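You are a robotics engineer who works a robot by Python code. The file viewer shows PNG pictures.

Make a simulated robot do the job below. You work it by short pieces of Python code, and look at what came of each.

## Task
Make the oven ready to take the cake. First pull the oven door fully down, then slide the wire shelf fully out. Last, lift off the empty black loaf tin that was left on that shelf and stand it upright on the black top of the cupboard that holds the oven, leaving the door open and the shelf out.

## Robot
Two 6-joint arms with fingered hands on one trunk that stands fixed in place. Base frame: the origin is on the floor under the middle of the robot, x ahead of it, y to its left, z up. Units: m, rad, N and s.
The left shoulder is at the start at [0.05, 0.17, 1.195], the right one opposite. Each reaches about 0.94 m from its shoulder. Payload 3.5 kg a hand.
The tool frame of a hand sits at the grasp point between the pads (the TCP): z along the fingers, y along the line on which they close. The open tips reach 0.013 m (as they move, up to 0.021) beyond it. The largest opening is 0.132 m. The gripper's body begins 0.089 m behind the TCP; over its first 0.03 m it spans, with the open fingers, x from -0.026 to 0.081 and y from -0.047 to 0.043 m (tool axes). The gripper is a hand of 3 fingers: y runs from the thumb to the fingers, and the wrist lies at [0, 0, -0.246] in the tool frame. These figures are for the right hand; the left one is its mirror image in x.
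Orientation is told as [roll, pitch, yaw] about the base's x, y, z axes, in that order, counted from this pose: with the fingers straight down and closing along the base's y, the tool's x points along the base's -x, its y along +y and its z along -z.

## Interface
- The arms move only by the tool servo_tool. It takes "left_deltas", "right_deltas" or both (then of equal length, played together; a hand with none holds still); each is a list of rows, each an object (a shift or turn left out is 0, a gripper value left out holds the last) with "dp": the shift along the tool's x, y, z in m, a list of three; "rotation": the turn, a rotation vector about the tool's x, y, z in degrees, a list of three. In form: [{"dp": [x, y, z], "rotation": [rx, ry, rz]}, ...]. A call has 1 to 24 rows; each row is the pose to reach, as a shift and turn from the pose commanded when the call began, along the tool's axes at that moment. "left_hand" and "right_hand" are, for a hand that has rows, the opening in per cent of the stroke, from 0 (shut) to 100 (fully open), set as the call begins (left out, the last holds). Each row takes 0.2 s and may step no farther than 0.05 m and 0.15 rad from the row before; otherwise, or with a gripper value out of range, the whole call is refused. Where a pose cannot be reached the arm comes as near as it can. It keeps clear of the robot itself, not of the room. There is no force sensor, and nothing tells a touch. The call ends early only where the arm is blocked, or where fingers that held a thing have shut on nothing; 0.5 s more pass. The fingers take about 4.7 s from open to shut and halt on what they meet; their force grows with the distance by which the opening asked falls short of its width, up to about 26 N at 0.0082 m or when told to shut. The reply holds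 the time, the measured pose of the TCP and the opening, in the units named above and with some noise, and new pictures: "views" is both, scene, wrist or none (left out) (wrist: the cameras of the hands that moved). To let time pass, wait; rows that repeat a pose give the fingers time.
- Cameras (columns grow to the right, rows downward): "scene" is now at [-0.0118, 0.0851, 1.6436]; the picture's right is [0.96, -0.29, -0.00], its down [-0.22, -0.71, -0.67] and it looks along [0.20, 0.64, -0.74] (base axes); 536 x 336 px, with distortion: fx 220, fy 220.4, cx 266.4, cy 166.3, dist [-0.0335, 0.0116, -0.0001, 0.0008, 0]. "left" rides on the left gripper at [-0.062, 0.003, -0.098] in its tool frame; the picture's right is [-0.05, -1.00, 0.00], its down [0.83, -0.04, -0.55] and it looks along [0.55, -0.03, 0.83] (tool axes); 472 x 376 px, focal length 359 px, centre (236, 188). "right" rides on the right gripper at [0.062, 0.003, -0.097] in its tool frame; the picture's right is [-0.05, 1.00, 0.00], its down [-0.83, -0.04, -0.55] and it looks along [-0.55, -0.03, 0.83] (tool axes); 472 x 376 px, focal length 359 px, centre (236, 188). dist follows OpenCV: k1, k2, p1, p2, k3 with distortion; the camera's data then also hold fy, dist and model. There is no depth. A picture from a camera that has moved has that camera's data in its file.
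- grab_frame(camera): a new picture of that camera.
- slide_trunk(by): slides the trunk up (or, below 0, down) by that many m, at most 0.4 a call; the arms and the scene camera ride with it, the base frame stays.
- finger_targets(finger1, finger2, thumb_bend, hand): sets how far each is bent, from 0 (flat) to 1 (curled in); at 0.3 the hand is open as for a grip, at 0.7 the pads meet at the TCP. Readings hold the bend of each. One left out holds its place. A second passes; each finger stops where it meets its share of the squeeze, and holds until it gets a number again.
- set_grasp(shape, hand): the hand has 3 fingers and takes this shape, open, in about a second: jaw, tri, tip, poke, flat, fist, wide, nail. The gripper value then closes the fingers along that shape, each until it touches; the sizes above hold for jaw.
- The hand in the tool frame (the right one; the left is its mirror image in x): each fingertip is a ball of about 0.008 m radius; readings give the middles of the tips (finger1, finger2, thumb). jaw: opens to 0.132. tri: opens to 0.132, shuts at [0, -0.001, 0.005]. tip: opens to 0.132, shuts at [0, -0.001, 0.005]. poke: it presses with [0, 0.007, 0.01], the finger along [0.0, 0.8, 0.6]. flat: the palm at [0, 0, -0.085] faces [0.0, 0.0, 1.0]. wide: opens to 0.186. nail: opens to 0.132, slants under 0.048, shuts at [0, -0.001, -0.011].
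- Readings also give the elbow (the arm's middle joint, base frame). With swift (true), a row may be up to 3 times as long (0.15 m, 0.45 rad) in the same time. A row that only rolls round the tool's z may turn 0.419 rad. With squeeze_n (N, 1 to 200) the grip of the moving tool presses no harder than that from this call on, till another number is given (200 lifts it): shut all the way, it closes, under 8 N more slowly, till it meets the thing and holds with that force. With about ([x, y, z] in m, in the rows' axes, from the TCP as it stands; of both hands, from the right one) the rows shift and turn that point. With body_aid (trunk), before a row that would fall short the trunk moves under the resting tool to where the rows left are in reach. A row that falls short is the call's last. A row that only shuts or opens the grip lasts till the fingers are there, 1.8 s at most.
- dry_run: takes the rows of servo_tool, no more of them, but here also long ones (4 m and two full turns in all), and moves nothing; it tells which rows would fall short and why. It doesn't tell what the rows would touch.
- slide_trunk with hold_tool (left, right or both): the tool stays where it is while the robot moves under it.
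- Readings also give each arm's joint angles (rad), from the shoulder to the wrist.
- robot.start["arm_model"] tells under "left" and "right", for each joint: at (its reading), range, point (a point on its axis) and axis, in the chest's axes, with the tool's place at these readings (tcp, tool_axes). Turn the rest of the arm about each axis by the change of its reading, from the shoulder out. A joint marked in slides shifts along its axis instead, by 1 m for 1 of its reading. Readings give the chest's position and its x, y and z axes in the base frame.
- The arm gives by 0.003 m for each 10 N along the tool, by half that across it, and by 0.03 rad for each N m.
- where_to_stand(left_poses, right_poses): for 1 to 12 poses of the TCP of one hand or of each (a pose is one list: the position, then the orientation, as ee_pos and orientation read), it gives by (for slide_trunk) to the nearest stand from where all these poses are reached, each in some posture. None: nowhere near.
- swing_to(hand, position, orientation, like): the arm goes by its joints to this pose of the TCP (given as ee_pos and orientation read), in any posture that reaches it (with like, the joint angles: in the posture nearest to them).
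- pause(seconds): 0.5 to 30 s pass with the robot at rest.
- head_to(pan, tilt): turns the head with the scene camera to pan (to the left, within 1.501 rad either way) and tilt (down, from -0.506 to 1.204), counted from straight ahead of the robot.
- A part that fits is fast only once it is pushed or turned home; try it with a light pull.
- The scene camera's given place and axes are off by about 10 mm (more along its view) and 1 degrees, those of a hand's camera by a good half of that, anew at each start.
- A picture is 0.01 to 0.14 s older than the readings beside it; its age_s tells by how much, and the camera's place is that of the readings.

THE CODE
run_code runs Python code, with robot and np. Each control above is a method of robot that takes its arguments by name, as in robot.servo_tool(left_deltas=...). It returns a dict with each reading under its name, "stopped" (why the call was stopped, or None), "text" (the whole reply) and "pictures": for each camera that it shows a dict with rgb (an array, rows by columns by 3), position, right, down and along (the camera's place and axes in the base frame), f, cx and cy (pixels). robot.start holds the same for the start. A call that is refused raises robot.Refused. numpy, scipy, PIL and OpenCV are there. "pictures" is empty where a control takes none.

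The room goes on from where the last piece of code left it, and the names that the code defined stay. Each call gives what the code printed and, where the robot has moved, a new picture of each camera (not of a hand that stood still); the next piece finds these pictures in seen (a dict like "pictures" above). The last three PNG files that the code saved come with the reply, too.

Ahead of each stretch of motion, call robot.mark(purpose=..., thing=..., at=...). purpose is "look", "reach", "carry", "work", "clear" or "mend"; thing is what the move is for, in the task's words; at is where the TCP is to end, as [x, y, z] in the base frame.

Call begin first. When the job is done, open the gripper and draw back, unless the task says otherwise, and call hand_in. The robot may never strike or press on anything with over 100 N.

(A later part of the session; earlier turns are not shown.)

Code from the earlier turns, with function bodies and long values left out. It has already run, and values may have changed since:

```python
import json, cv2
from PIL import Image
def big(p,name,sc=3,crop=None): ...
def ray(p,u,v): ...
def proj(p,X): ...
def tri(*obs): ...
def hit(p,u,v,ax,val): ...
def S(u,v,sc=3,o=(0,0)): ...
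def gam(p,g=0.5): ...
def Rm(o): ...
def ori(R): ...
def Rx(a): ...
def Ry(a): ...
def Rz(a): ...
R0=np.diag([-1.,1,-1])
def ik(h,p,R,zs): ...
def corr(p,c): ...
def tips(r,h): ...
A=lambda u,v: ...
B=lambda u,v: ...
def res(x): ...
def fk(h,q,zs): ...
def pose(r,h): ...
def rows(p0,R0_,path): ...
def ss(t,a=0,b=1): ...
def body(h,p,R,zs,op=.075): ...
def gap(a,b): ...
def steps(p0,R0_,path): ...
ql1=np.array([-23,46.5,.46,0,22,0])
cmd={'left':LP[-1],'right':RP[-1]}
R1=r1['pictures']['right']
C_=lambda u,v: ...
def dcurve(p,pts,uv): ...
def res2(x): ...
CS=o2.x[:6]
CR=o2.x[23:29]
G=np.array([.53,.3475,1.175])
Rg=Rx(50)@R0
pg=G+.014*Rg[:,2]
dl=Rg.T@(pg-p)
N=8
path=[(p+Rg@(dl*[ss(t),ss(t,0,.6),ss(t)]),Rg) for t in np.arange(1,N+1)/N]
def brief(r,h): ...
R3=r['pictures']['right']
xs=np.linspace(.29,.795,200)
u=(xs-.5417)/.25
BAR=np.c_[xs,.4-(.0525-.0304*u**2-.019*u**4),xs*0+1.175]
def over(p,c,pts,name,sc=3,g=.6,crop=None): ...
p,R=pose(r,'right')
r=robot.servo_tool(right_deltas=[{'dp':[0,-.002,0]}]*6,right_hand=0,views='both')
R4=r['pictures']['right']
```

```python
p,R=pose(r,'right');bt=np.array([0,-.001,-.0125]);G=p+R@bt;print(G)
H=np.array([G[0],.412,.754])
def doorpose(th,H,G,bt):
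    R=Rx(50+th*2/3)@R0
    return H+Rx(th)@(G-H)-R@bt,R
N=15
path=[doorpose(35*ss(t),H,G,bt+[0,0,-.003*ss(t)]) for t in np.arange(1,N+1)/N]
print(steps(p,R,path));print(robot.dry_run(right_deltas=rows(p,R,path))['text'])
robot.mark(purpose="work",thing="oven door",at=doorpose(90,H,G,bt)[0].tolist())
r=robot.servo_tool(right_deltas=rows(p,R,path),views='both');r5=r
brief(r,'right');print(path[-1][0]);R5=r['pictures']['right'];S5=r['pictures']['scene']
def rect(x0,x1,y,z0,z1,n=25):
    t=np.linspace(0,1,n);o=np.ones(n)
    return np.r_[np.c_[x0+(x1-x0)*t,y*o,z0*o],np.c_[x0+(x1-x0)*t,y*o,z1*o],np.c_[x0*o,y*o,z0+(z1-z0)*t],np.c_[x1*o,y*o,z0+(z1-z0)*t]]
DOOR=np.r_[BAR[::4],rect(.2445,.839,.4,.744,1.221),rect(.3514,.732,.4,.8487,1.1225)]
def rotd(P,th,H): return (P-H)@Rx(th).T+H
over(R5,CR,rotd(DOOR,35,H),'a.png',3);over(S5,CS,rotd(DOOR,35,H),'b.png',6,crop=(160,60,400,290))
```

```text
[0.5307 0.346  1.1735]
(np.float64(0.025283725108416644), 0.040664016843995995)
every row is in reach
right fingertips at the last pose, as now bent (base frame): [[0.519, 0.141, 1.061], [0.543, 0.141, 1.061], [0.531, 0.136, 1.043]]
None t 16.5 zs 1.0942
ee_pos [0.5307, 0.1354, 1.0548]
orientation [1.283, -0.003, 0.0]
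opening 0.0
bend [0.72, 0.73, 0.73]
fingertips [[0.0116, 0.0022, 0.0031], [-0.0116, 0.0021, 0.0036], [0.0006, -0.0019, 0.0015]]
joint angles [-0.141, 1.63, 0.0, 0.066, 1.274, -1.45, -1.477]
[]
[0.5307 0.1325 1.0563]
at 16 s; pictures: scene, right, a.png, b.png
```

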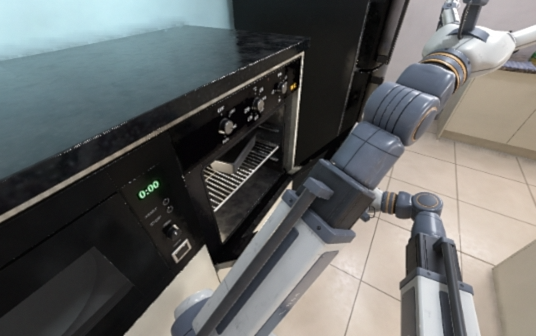

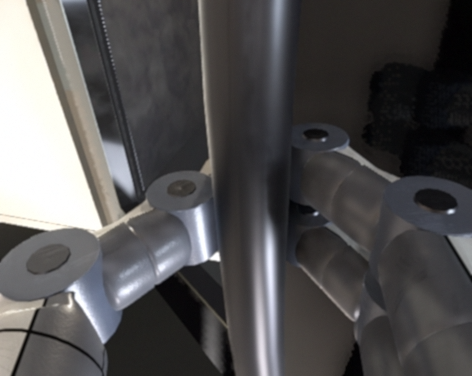

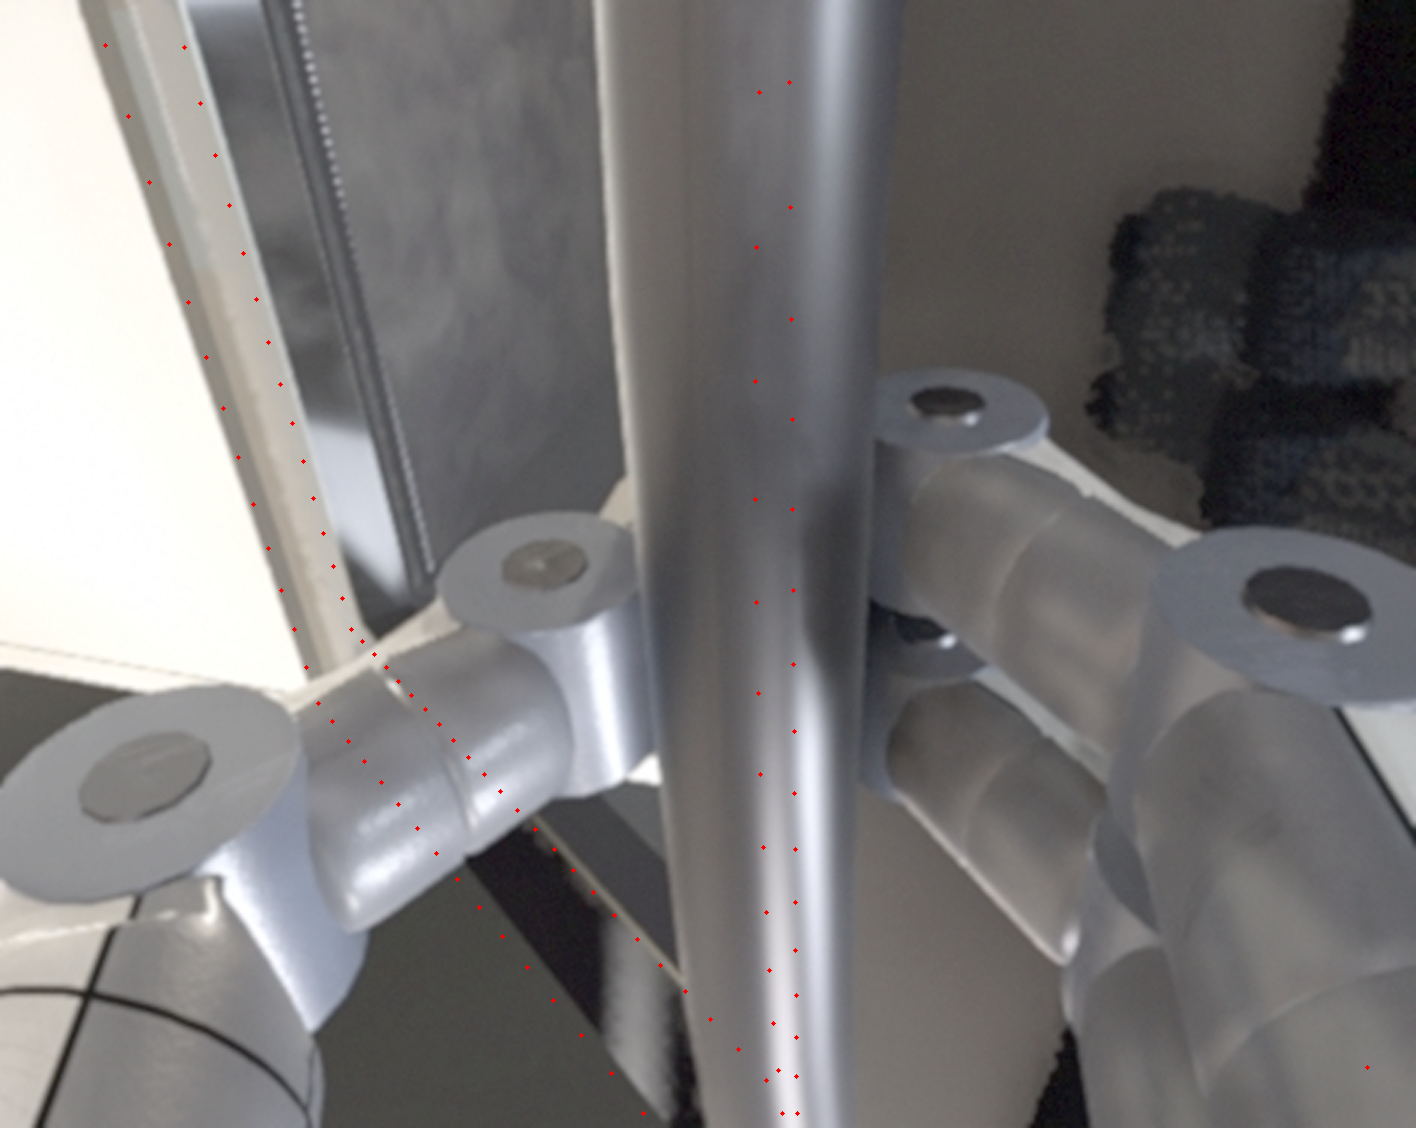

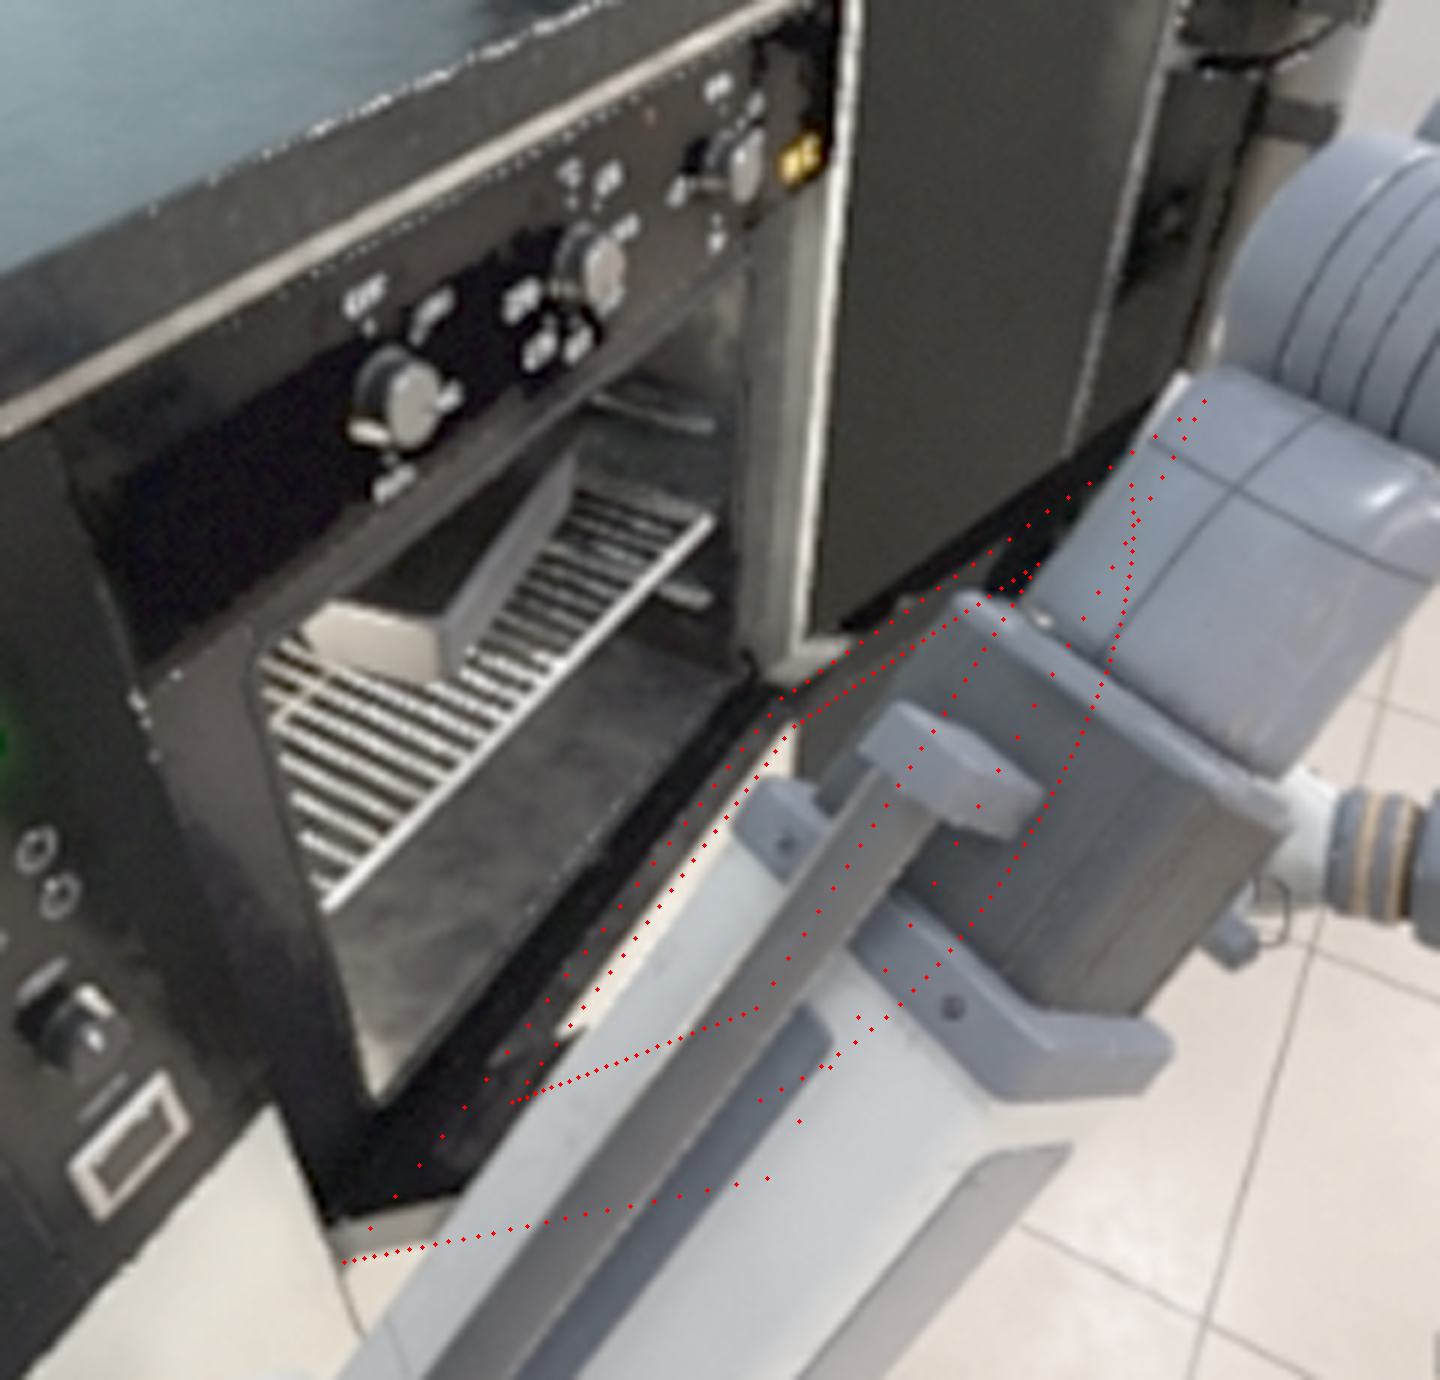

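```python
cmd['right']=path[-1]
H2=np.array([G[0],.406,.759]);bt2=np.array([0,.002,-.019]);bt1=bt+[0,0,-.003]
N=18
path=[doorpose(35+47*ss(t),H+(H2-H)*ss(t,0,.5),G,bt1+(bt2-bt1)*ss(t,0,.5)) for t in np.arange(1,N+1)/N]
print(steps(*cmd['right'],path),ik('right',*doorpose(92,H2,G,bt2),1.094));d=robot.dry_run(right_deltas=rows(*cmd['right'],path))['text'];print(d)
assert 'every row is in reach' in d
r=robot.servo_tool(right_deltas=rows(*cmd['right'],path),views='both');r6=r;cmd['right']=path[-1]
brief(r,'right');print(path[-1][0]);R6=r['pictures']['right'];S6=r['pictures']['scene']
over(R6,CR,rotd(DOOR,82,H2),'a.png',3);over(S6,CS,rotd(DOOR,82,H2),'b.png',5,crop=(160,80,480,336))
```

```text
(np.float64(0.027671717498390255), 0.04538494492954643) [ -5.5675 -45.6398   0.6908 101.5666 108.8615 -42.6627]
right hand would fall short: row 17, 18 (row 17: the arm would meet the robot's body; short by 0.003 m and 0.0 rad; the last pose is in reach with the trunk moved by -0.05 m; with body_aid the robot looks for a place from which the rows are in reach)
right fingertips at the last pose, as now bent (base frame): [[0.519, 0.011, 0.762], [0.543, 0.011, 0.762], [0.531, 0.01, 0.757]]
Traceback (most recent call last):
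  File "code16", line 6, in <module>
    assert 'every row is in reach' in d
           ^^^^^^^^^^^^^^^^^^^^^^^^^^^^
AssertionError
at 16 s; pictures: scene
```

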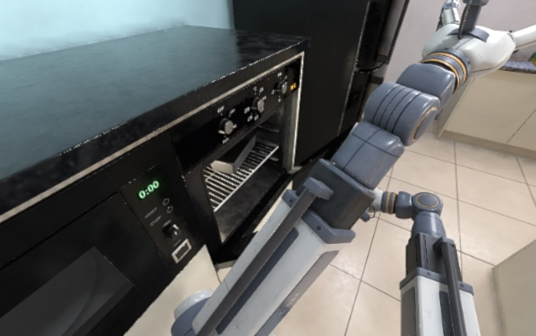

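```python
for i in(15,16,17): print(ik('right',*path[i],1.094))
for q in([-6,-38,.69,100,109,-40],[-6,-42,.69,100,109,-40],[-15,-38,.69,100,109,-40],[-15,-42,.69,100,109,-40]):
    print(q,robot.dry_run(right_deltas=rows(*cmd['right'],[fk('right',np.array(q),1.094)]))['text'].split('\n')[0])
for th in(60,70,75):
  print(th,[round(gap(body('left',*fk('left',ql1,z),z),(rotd(rect(.2445,.839,.425,.744,1.221),th,H2),np.zeros(100))),3) for z in(1.0,.96,.93)],ik('right',*doorpose(th,H2,G,bt2),1.094))
for z in(.97,.95): print(ik('right',*doorpose(92,H2,G,bt2),z))
```

```text
[ -7.4501 -38.1093   0.6161  96.3427 104.1349 -36.4331]
[ -7.3716 -38.9653   0.6234  96.8291 104.6483 -37.1548]
[ -7.3378 -39.2615   0.626   97.0021 104.8271 -37.4037]
[-6, -38, 0.69, 100, 109, -40] every row is in reach
[-6, -42, 0.69, 100, 109, -40] right hand would fall short: row 1 (row 1: the arm would meet the robot's body; short by 0.036 m and 0.07 rad; the last pose is in reach with the trunk moved by -0.1 m; with body_aid the robot looks for a place from which the rows are in reach)
[-15, -38, 0.69, 100, 109, -40] right hand would fall short: row 1 (row 1: the arm would meet the robot's body; short by 0.016 m and 0.035 rad; the last pose is in reach with the trunk moved by -0.1 m; with body_aid the robot looks for a place from which the rows are in reach)
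[-15, -42, 0.69, 100, 109, -40] right hand would fall short: row 1 (row 1: the arm would meet the robot's body; short by 0.062 m and 0.105 rad; the last pose is in reach with the trunk moved by -0.1 m; with body_aid the robot looks for a place from which the rows are in reach)
60 [np.float64(0.121), np.float64(0.094), np.float64(0.073)] [ -4.7519 -20.6437   0.5154  88.3213  94.4461 -20.7089]
70 [np.float64(0.17), np.float64(0.143), np.float64(0.122)] [ -7.0263 -29.8522   0.5584  92.3359  99.3905 -29.2506]
75 [np.float64(0.192), np.float64(0.163), np.float64(0.143)] [ -7.4781 -34.0049   0.5848  94.2331 101.7339 -32.9145]
[ -5.5675 -37.4464   0.6083 104.1586 107.0341 -34.266 ]
[ -5.5675 -35.9207   0.5964 104.6061 106.6551 -32.7219]
at 16 s; pictures: scene
```

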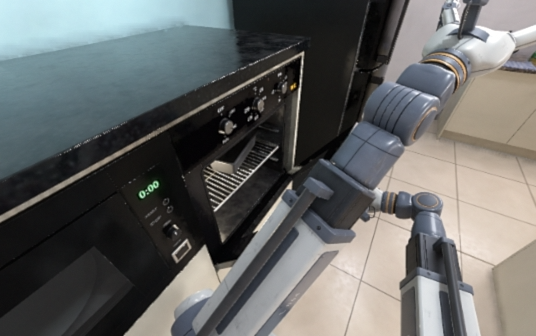

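```python
N=14
path=[doorpose(35+37*ss(t),H+(H2-H)*ss(t,0,.5),G,bt1+(bt2-bt1)*ss(t,0,.5)) for t in np.arange(1,N+1)/N]
d=robot.dry_run(right_deltas=rows(*cmd['right'],path))['text'];assert 'every row is in reach' in d,d
r=robot.servo_tool(right_deltas=rows(*cmd['right'],path),views='both');r6=r;cmd['right']=path[-1]
brief(r,'right');print(path[-1][0]);R6=r['pictures']['right'];S6=r['pictures']['scene']
over(R6,CR,rotd(DOOR,72,H2),'a.png',3)
if r['stopped'] is None and np.linalg.norm(pose(r,'right')[0]-path[-1][0])<.008:
    r=robot.slide_trunk(by=-0.145,hold_tool='right');brief(r,'right');r7=r
    R7=robot.grab_frame(camera='right')['pictures']['right'];S7=robot.grab_frame(camera='scene')['pictures']['scene']
    over(R7,CR,rotd(DOOR,72,H2),'b.png',3);over(S7,CS,rotd(DOOR,72,H2),'c.png',5,crop=(160,60,480,336))
```

```text
None t 19.7 zs 1.0942
ee_pos [0.53, 0.015, 0.828]
orientation [1.714, -0.005, -0.004]
opening 0.0
bend [0.73, 0.73, 0.72]
fingertips [[0.0116, 0.0022, 0.0031], [-0.0122, 0.0027, 0.0031], [0.0006, -0.0019, 0.0015]]
joint angles [0.124, 1.011, 0.0, 0.15, 1.63, -1.749, -2.121]
[]
[0.5307 0.0124 0.8307]
None t 22.4 zs 0.9499
ee_pos [0.5298, 0.015, 0.8277]
orientation [1.712, -0.005, -0.002]
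opening 0.0
bend [0.73, 0.73, 0.72]
fingertips [[0.0122, 0.0025, 0.0031], [-0.0122, 0.0027, 0.0031], [0.0006, -0.0019, 0.0015]]
joint angles [0.124, 1.258, 0.0, 0.087, 1.67, -1.73, -1.871]
[]
at 22 s; pictures: scene, right, left, a.png, b.png, c.png
```

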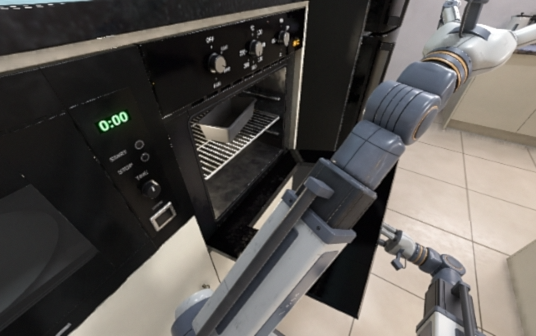

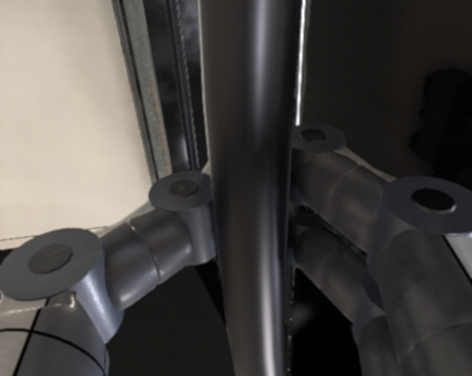

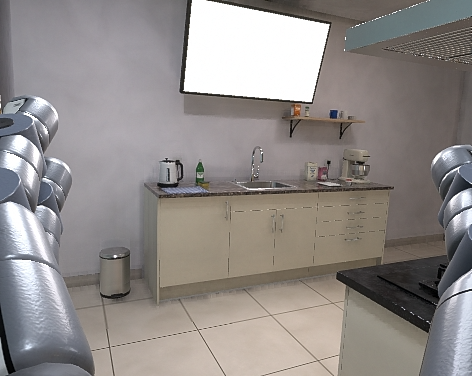

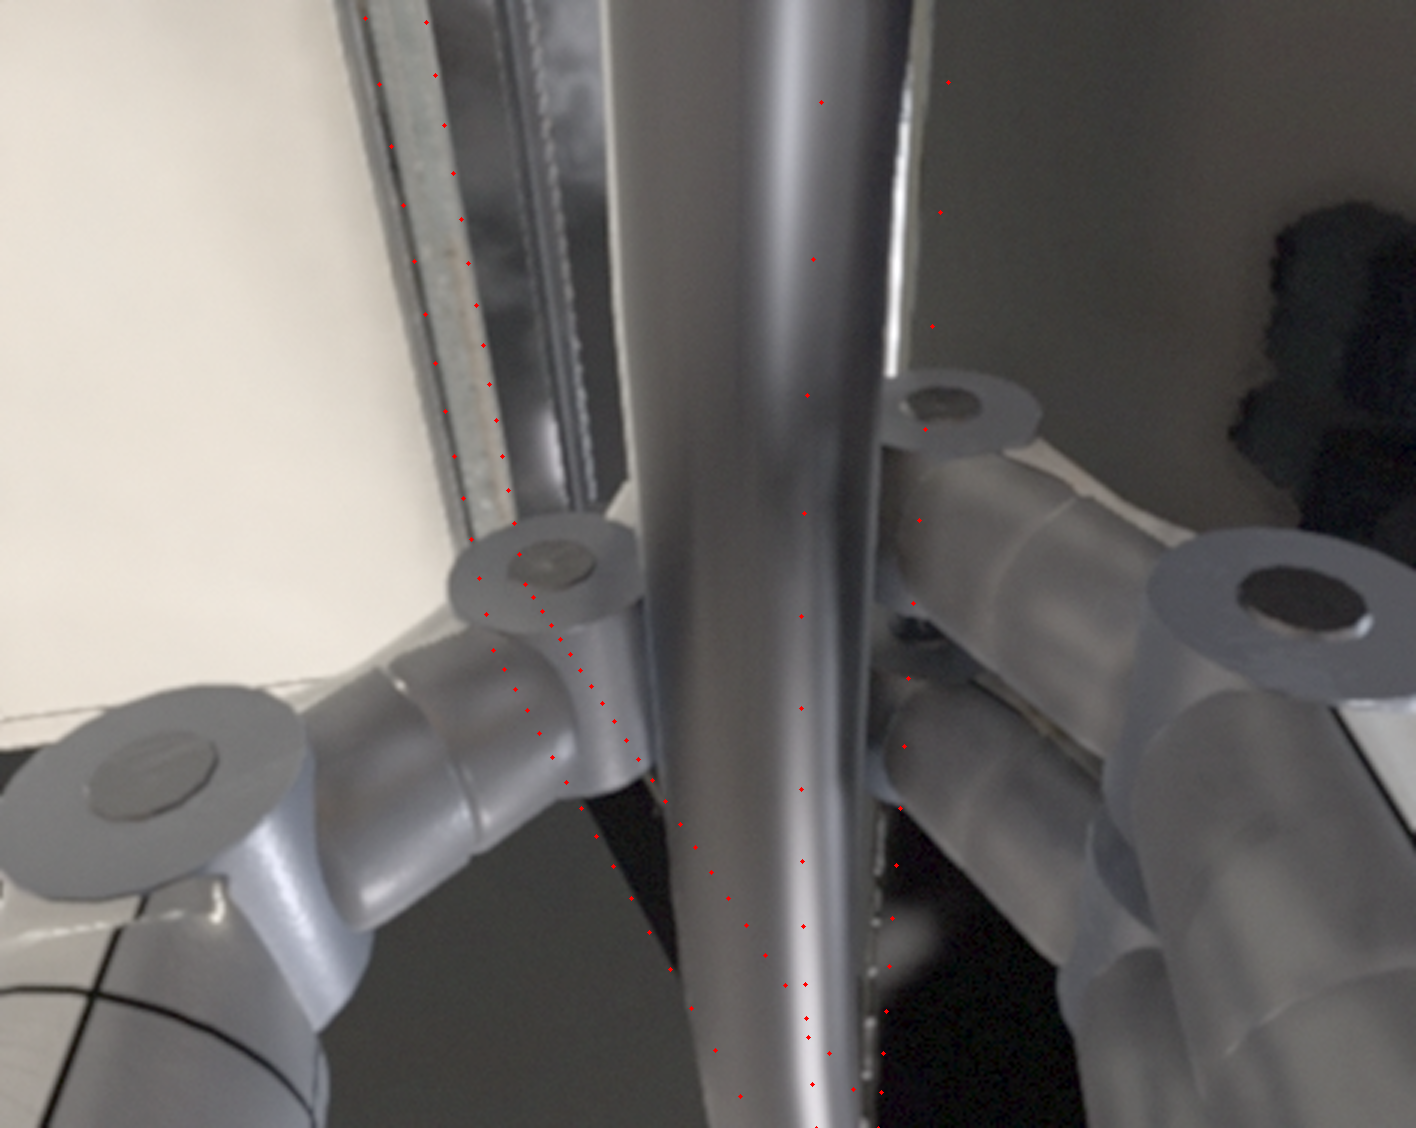

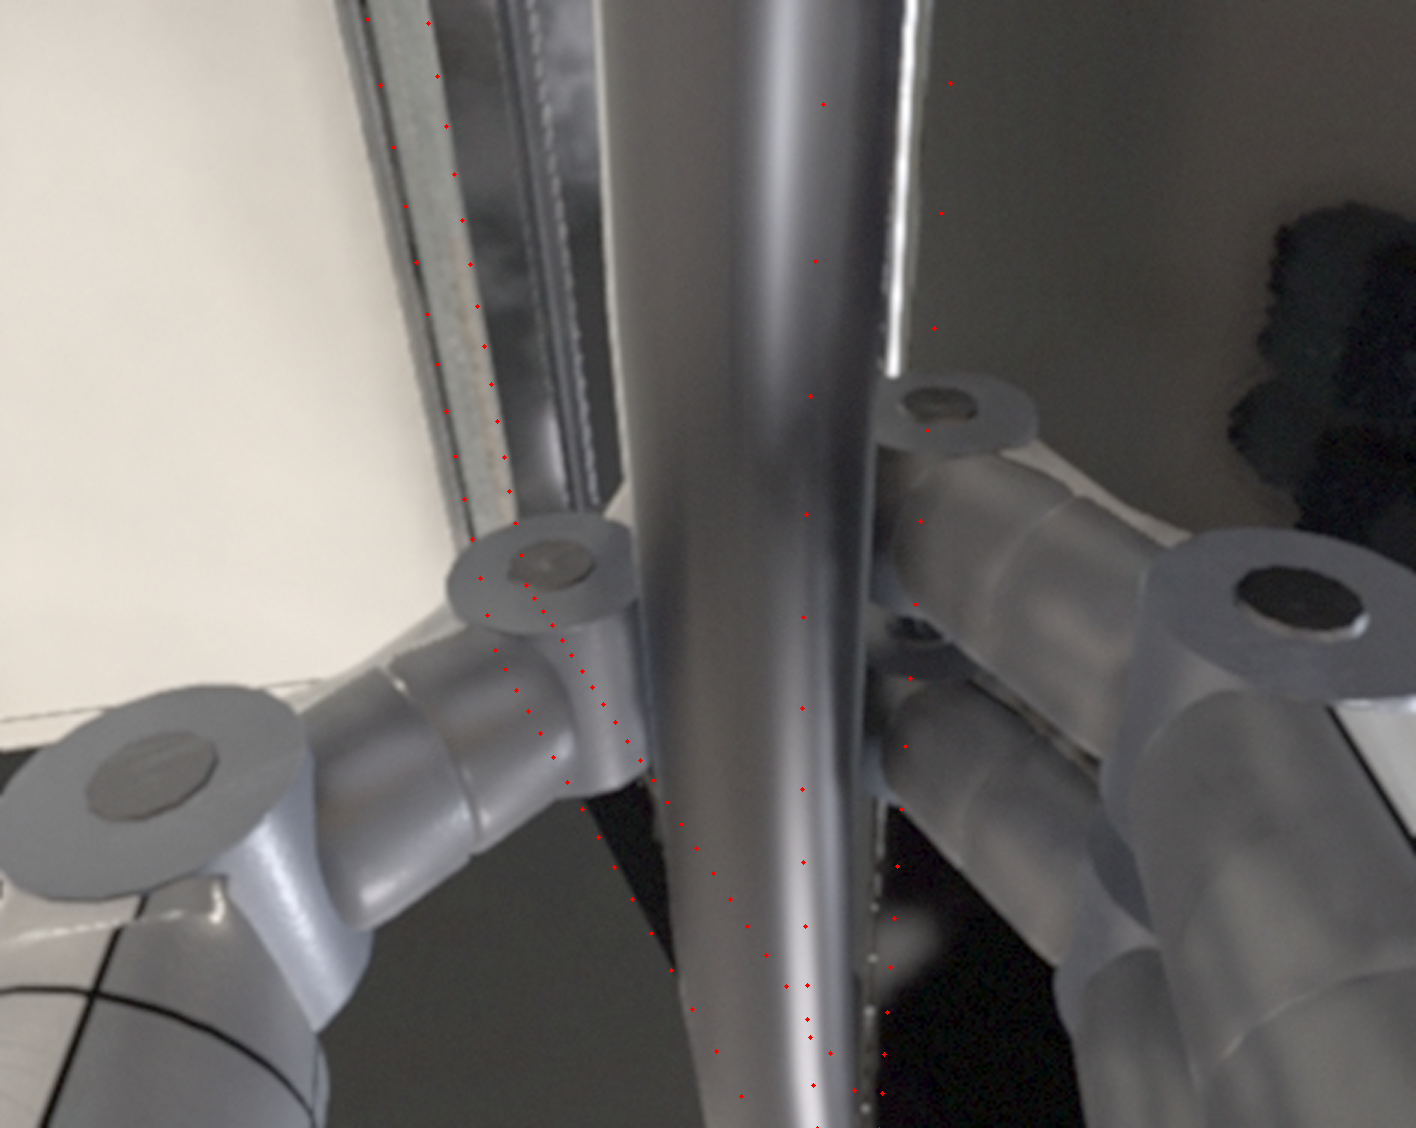

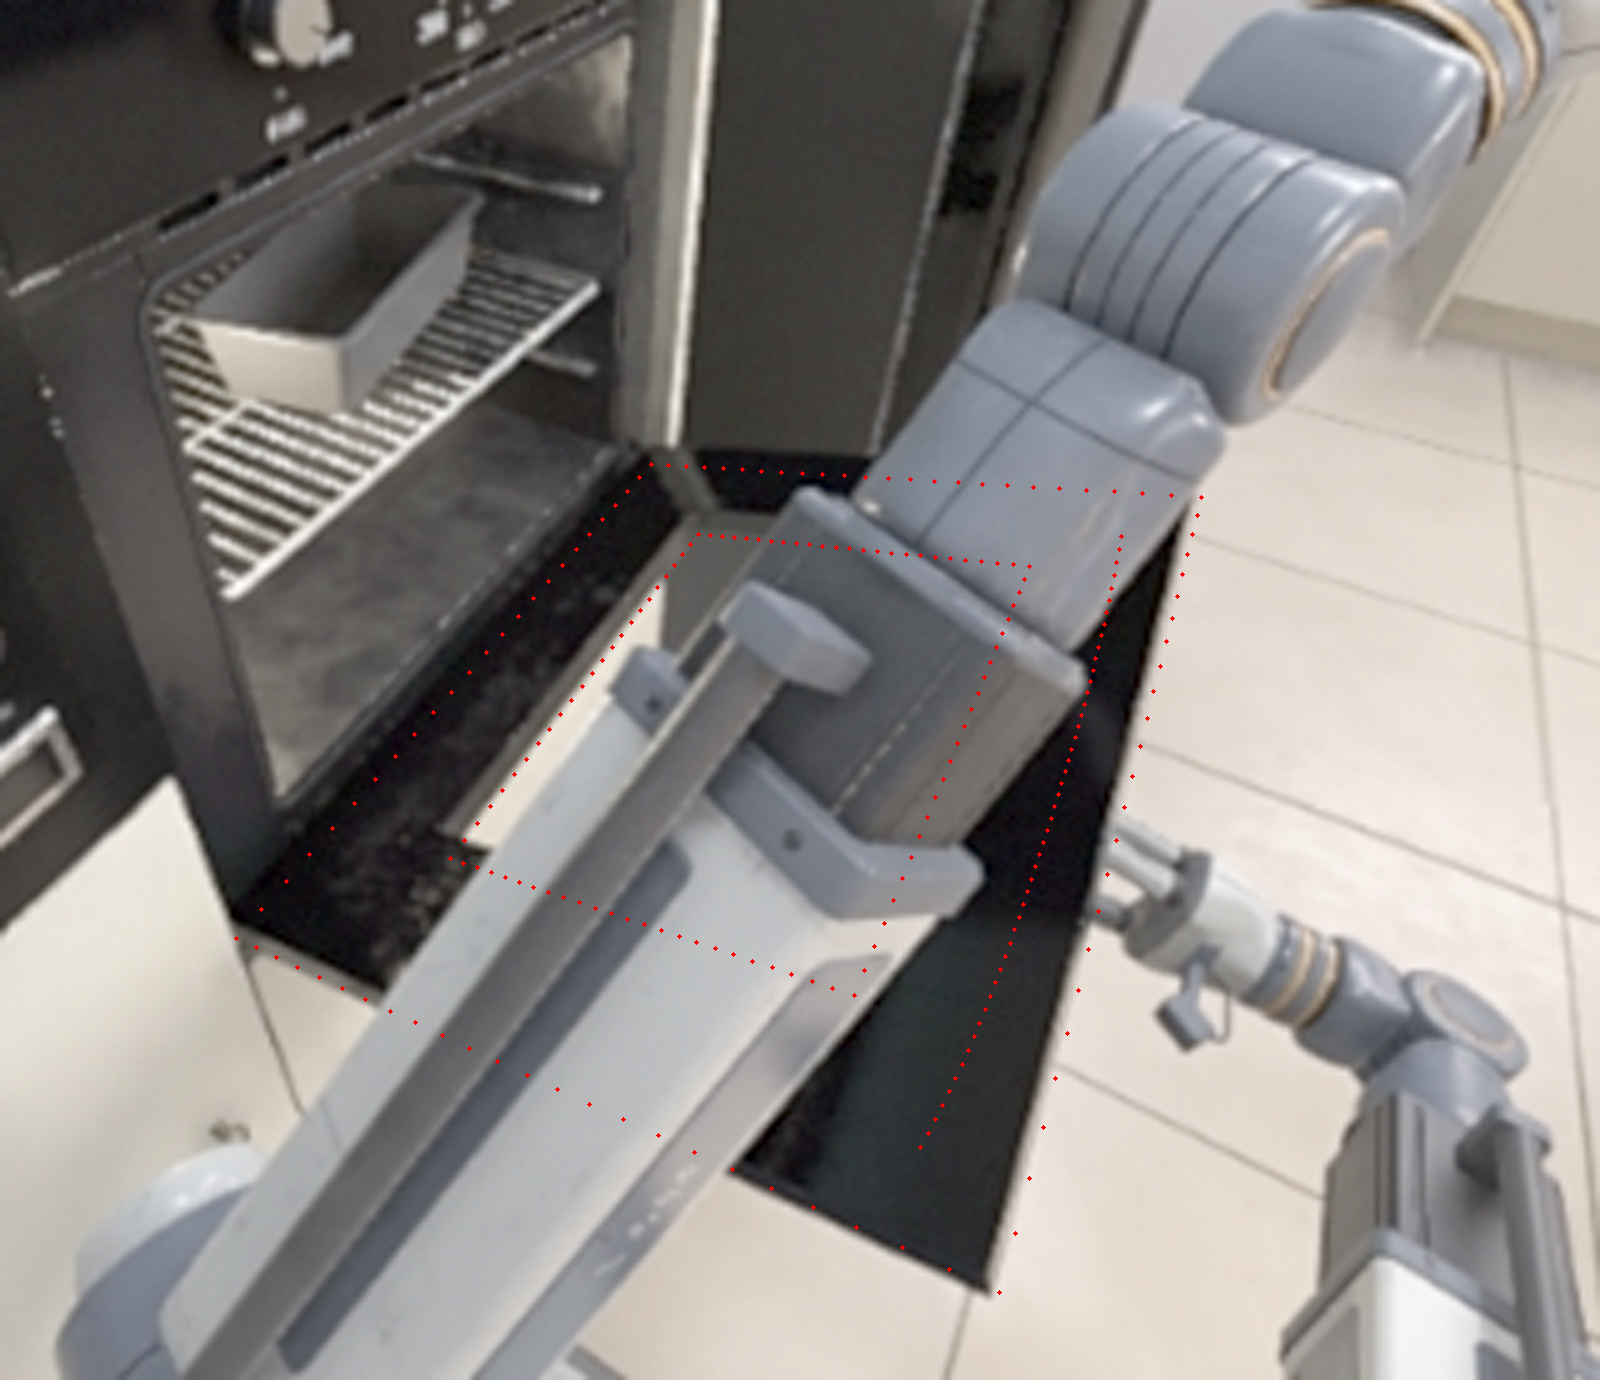

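```python
H3=np.array([G[0],.409,.759])
p,R=pose(r,'right')
N=9
path=[doorpose(72+14.5*ss(t),H2+(H3-H2)*ss(t,0,.5),G,bt2) for t in np.arange(1,N+1)/N]
d=robot.dry_run(right_deltas=rows(*cmd['right'],path+[doorpose(91.5,H3,G,bt2)]))['text'];print(d,doorpose(91.5,H3,G,bt2)[0]);assert 'every row is in reach' in d,d
print(robot.dry_run(right_deltas=[{'dp':[0,0,0]}])['text'],tips(r,'right'))
r=robot.servo_tool(right_deltas=rows(*cmd['right'],path),views='both');r8=r;cmd['right']=path[-1]
brief(r,'right');print(path[-1][0],ori(path[-1][1]));R8=r['pictures']['right'];S8=r['pictures']['scene']
over(R8,CR,rotd(DOOR,87,H3),'a.png',3)
```

```text
every row is in reach
right fingertips at the last pose, as now bent (base frame): [[0.519, 0.018, 0.691], [0.543, 0.018, 0.691], [0.531, 0.018, 0.688]] [0.5307 0.0148 0.6901]
every row is in reach
right fingertips at the last pose, as now bent (base frame): [[0.519, 0.016, 0.831], [0.543, 0.016, 0.831], [0.531, 0.015, 0.828]] [[0.5176 0.0177 0.8306]
 [0.542  0.0177 0.8309]
 [0.5292 0.0168 0.826 ]]
None t 24.6 zs 0.95
ee_pos [0.5316, 0.0119, 0.7244]
orientation [1.887, 0.0, -0.001]
opening 0.0
bend [0.73, 0.73, 0.72]
fingertips [[0.0122, 0.0025, 0.0031], [-0.0122, 0.0027, 0.0031], [0.0006, -0.0019, 0.0015]]
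joint angles [0.108, 1.012, 0.0, 0.148, 1.789, -1.824, -2.086]
[]
[0.5307 0.0102 0.7253] [1.8791 0.     0.    ]
at 25 s; pictures: scene, right, a.png
```

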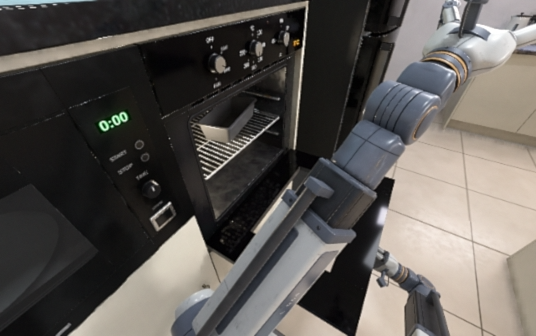

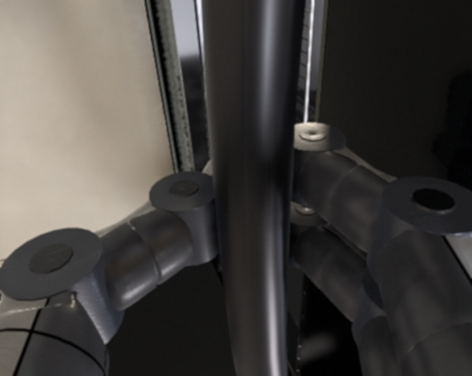

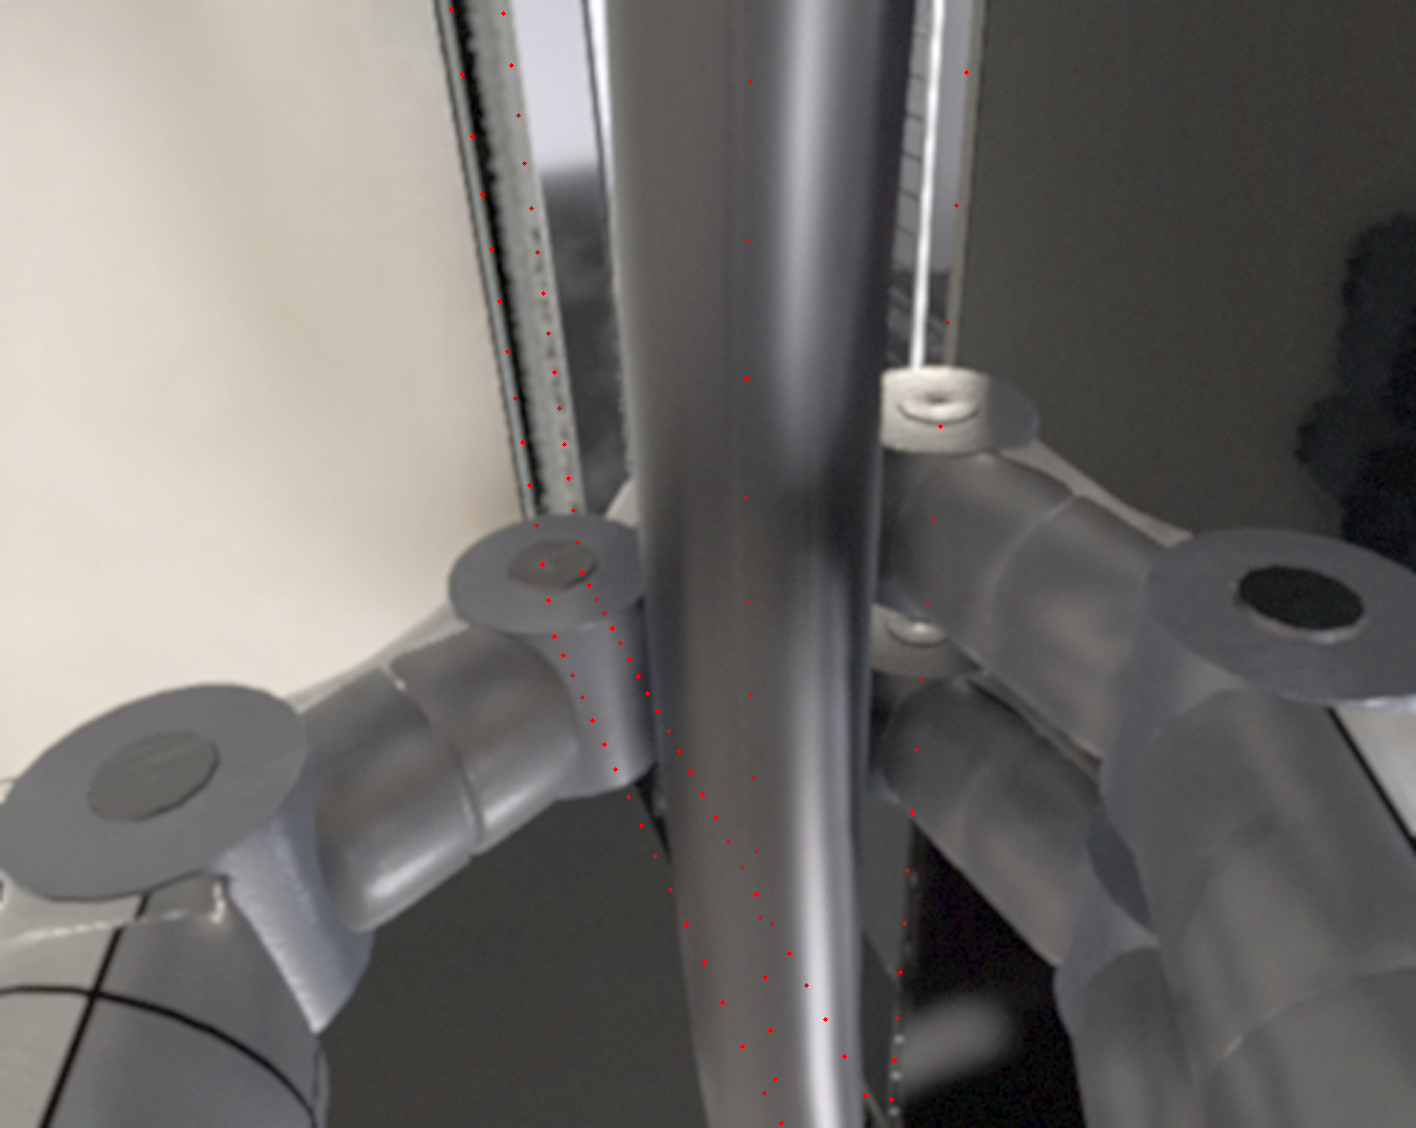

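```python
N=5
def doorpose2(th):
    R=Rx(50+86.5*2/3)@R0
    return H3+Rx(th)@(G-H3)-R@bt2+[0,.001,0],R
path=[doorpose2(86.5+3.1*ss(t)) for t in np.arange(1,N+1)/N]
r=robot.servo_tool(right_deltas=rows(*cmd['right'],path),views='both');r9=r;cmd['right']=path[-1]
brief(r,'right');print(path[-1][0],ori(path[-1][1]));R9=r['pictures']['right'];S9=r['pictures']['scene']
over(R9,CR,rotd(DOOR,90,H3),'a.png',3)
```

```text
None t 26.0 zs 0.9491
ee_pos [0.5313, 0.0143, 0.7116]
orientation [1.882, -0.009, -0.001]
opening 0.0
bend [0.7, 0.7, 0.74]
fingertips [[0.0121, 0.0092, 0.0053], [-0.0118, 0.008, 0.0042], [-0.0002, 0.0066, -0.0014]]
joint angles [0.105, 0.995, 0.0, 0.157, 1.78, -1.822, -2.112]
[]
[0.5307 0.0138 0.7027] [1.8791 0.     0.    ]
at 26 s; pictures: scene, right, a.png
```

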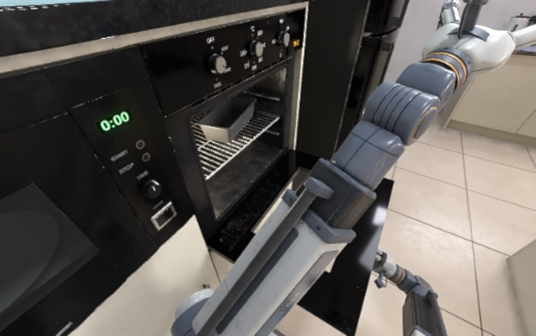

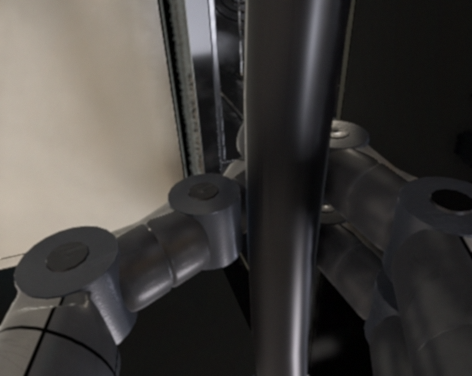

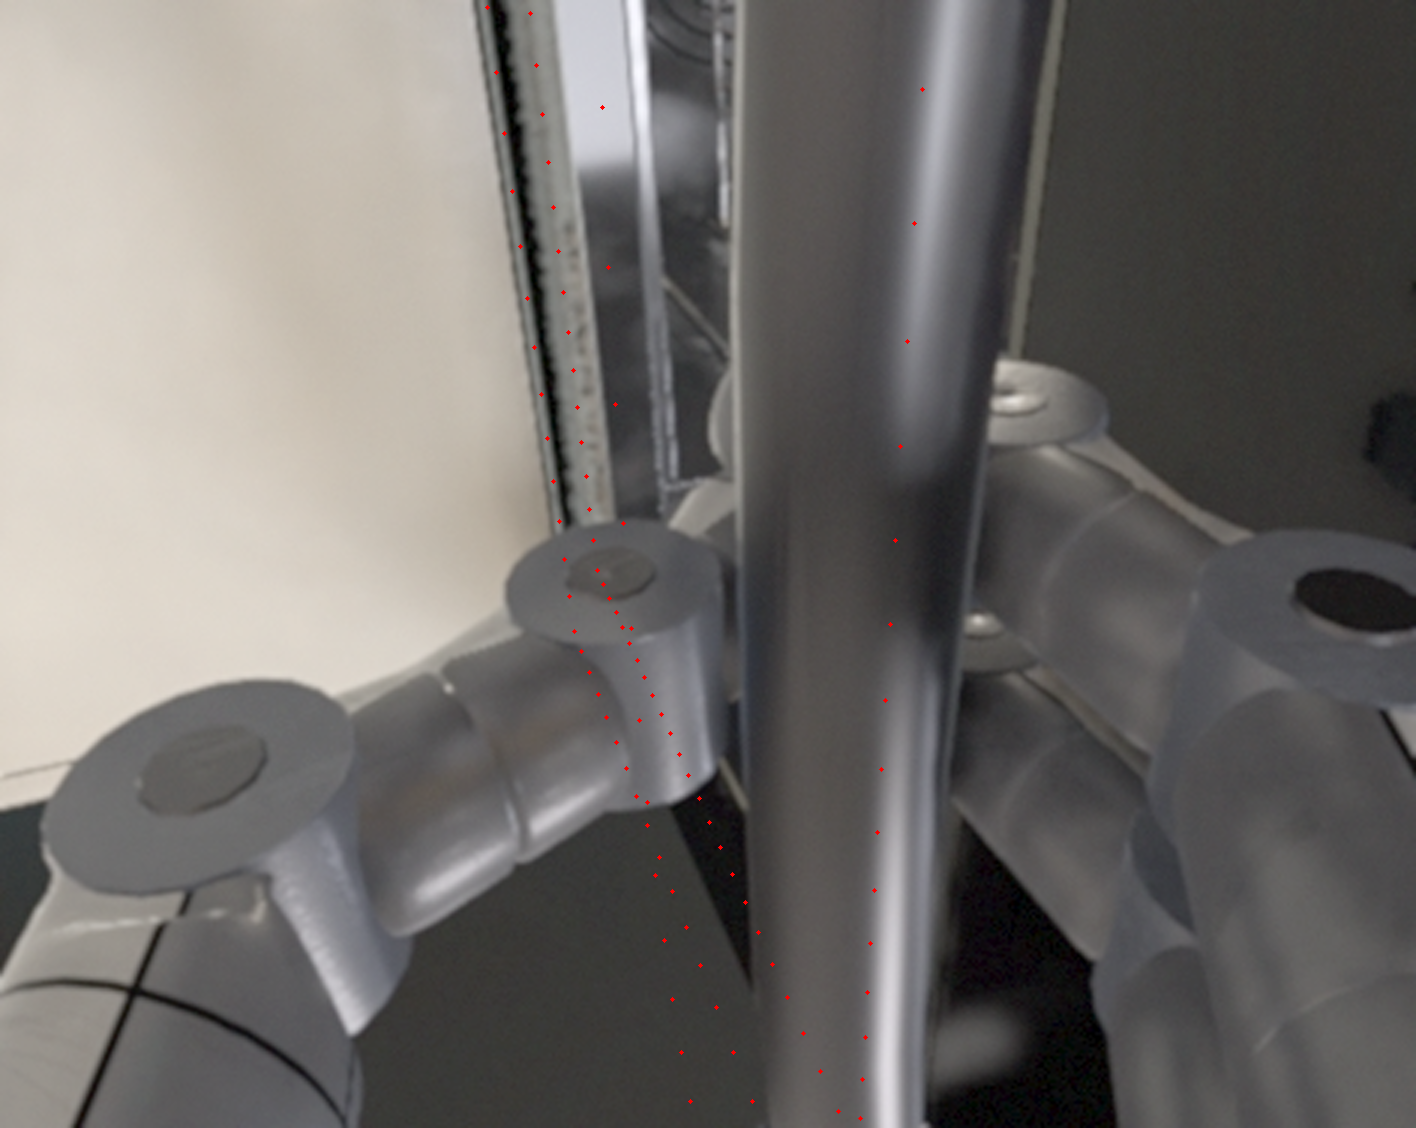

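```python
bar=np.array([.5307,-.0079,.7169]);Rr=cmd['right'][1]
prel=bar-Rr@[0,.002,-.0195];print(prel)
pend=np.array([.53,-.13,.69]);Rend=Rx(96)@R0
def bez(P,t):
    P=[np.array(p,float) for p in P]
    while len(P)>1: P=[a+(b-a)*t for a,b in zip(P,P[1:])]
    return P[0]
path1=[(cmd['right'][0]+(prel-cmd['right'][0])*k,Rr) for k in(.5,.9,1,1,1,1)]
N=7
path2=[(bez([prel,prel-.08*Rr[:,2],pend],ss(t)),Rx(107.67-11.67*ss(ss(t),.35,1))@R0) for t in np.arange(1,N+1)/N]
d=robot.dry_run(right_deltas=rows(*cmd['right'],path1+path2))['text'];assert 'every row is in reach' in d,d
robot.mark(purpose="clear",thing="oven door handle",at=pend.tolist())
r=robot.servo_tool(right_deltas=rows(*cmd['right'],path1),right_hand=23,views='wrist');cmd['right']=path1[-1];brief(r,'right')
big(gam(r['pictures']['right']),'a.png',2)
if r['right_opening']>.026 and np.linalg.norm(pose(r,'right')[0]-prel)<.005:
    r=robot.servo_tool(right_deltas=rows(*cmd['right'],path2),views='both');cmd['right']=path2[-1];brief(r,'right');r10=r
    S10=r['pictures']['scene'];R10=r['pictures']['right']
    over(R10,CR,rotd(DOOR,87.6,H3),'b.png',2)
    big(gam(S10,.6),'c.png',12,(185,75,295,195))
```

```text
[0.5307 0.0113 0.7209]
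None t 27.3 zs 0.9483
ee_pos [0.5308, 0.0146, 0.7191]
orientation [1.886, -0.002, -0.002]
opening 0.0308
bend [0.61, 0.61, 0.61]
fingertips [[0.012, 0.0229, 0.0052], [-0.0118, 0.0231, 0.0044], [0.0, -0.0235, 0.0042]]
joint angles [0.105, 1.007, 0.0, 0.152, 1.787, -1.824, -2.093]
[]
None t 29.8 zs 0.9484
ee_pos [0.531, -0.128, 0.6884]
orientation [1.679, 0.001, -0.002]
opening 0.0317
bend [0.61, 0.61, 0.6]
fingertips [[0.012, 0.0229, 0.0052], [-0.0118, 0.0231, 0.0044], [-0.0004, -0.0246, 0.0041]]
joint angles [0.398, 1.068, 0.0, 0.175, 1.471, -1.97, -2.072]
[]
at 30 s; pictures: scene, right, a.png, b.png, c.png
```

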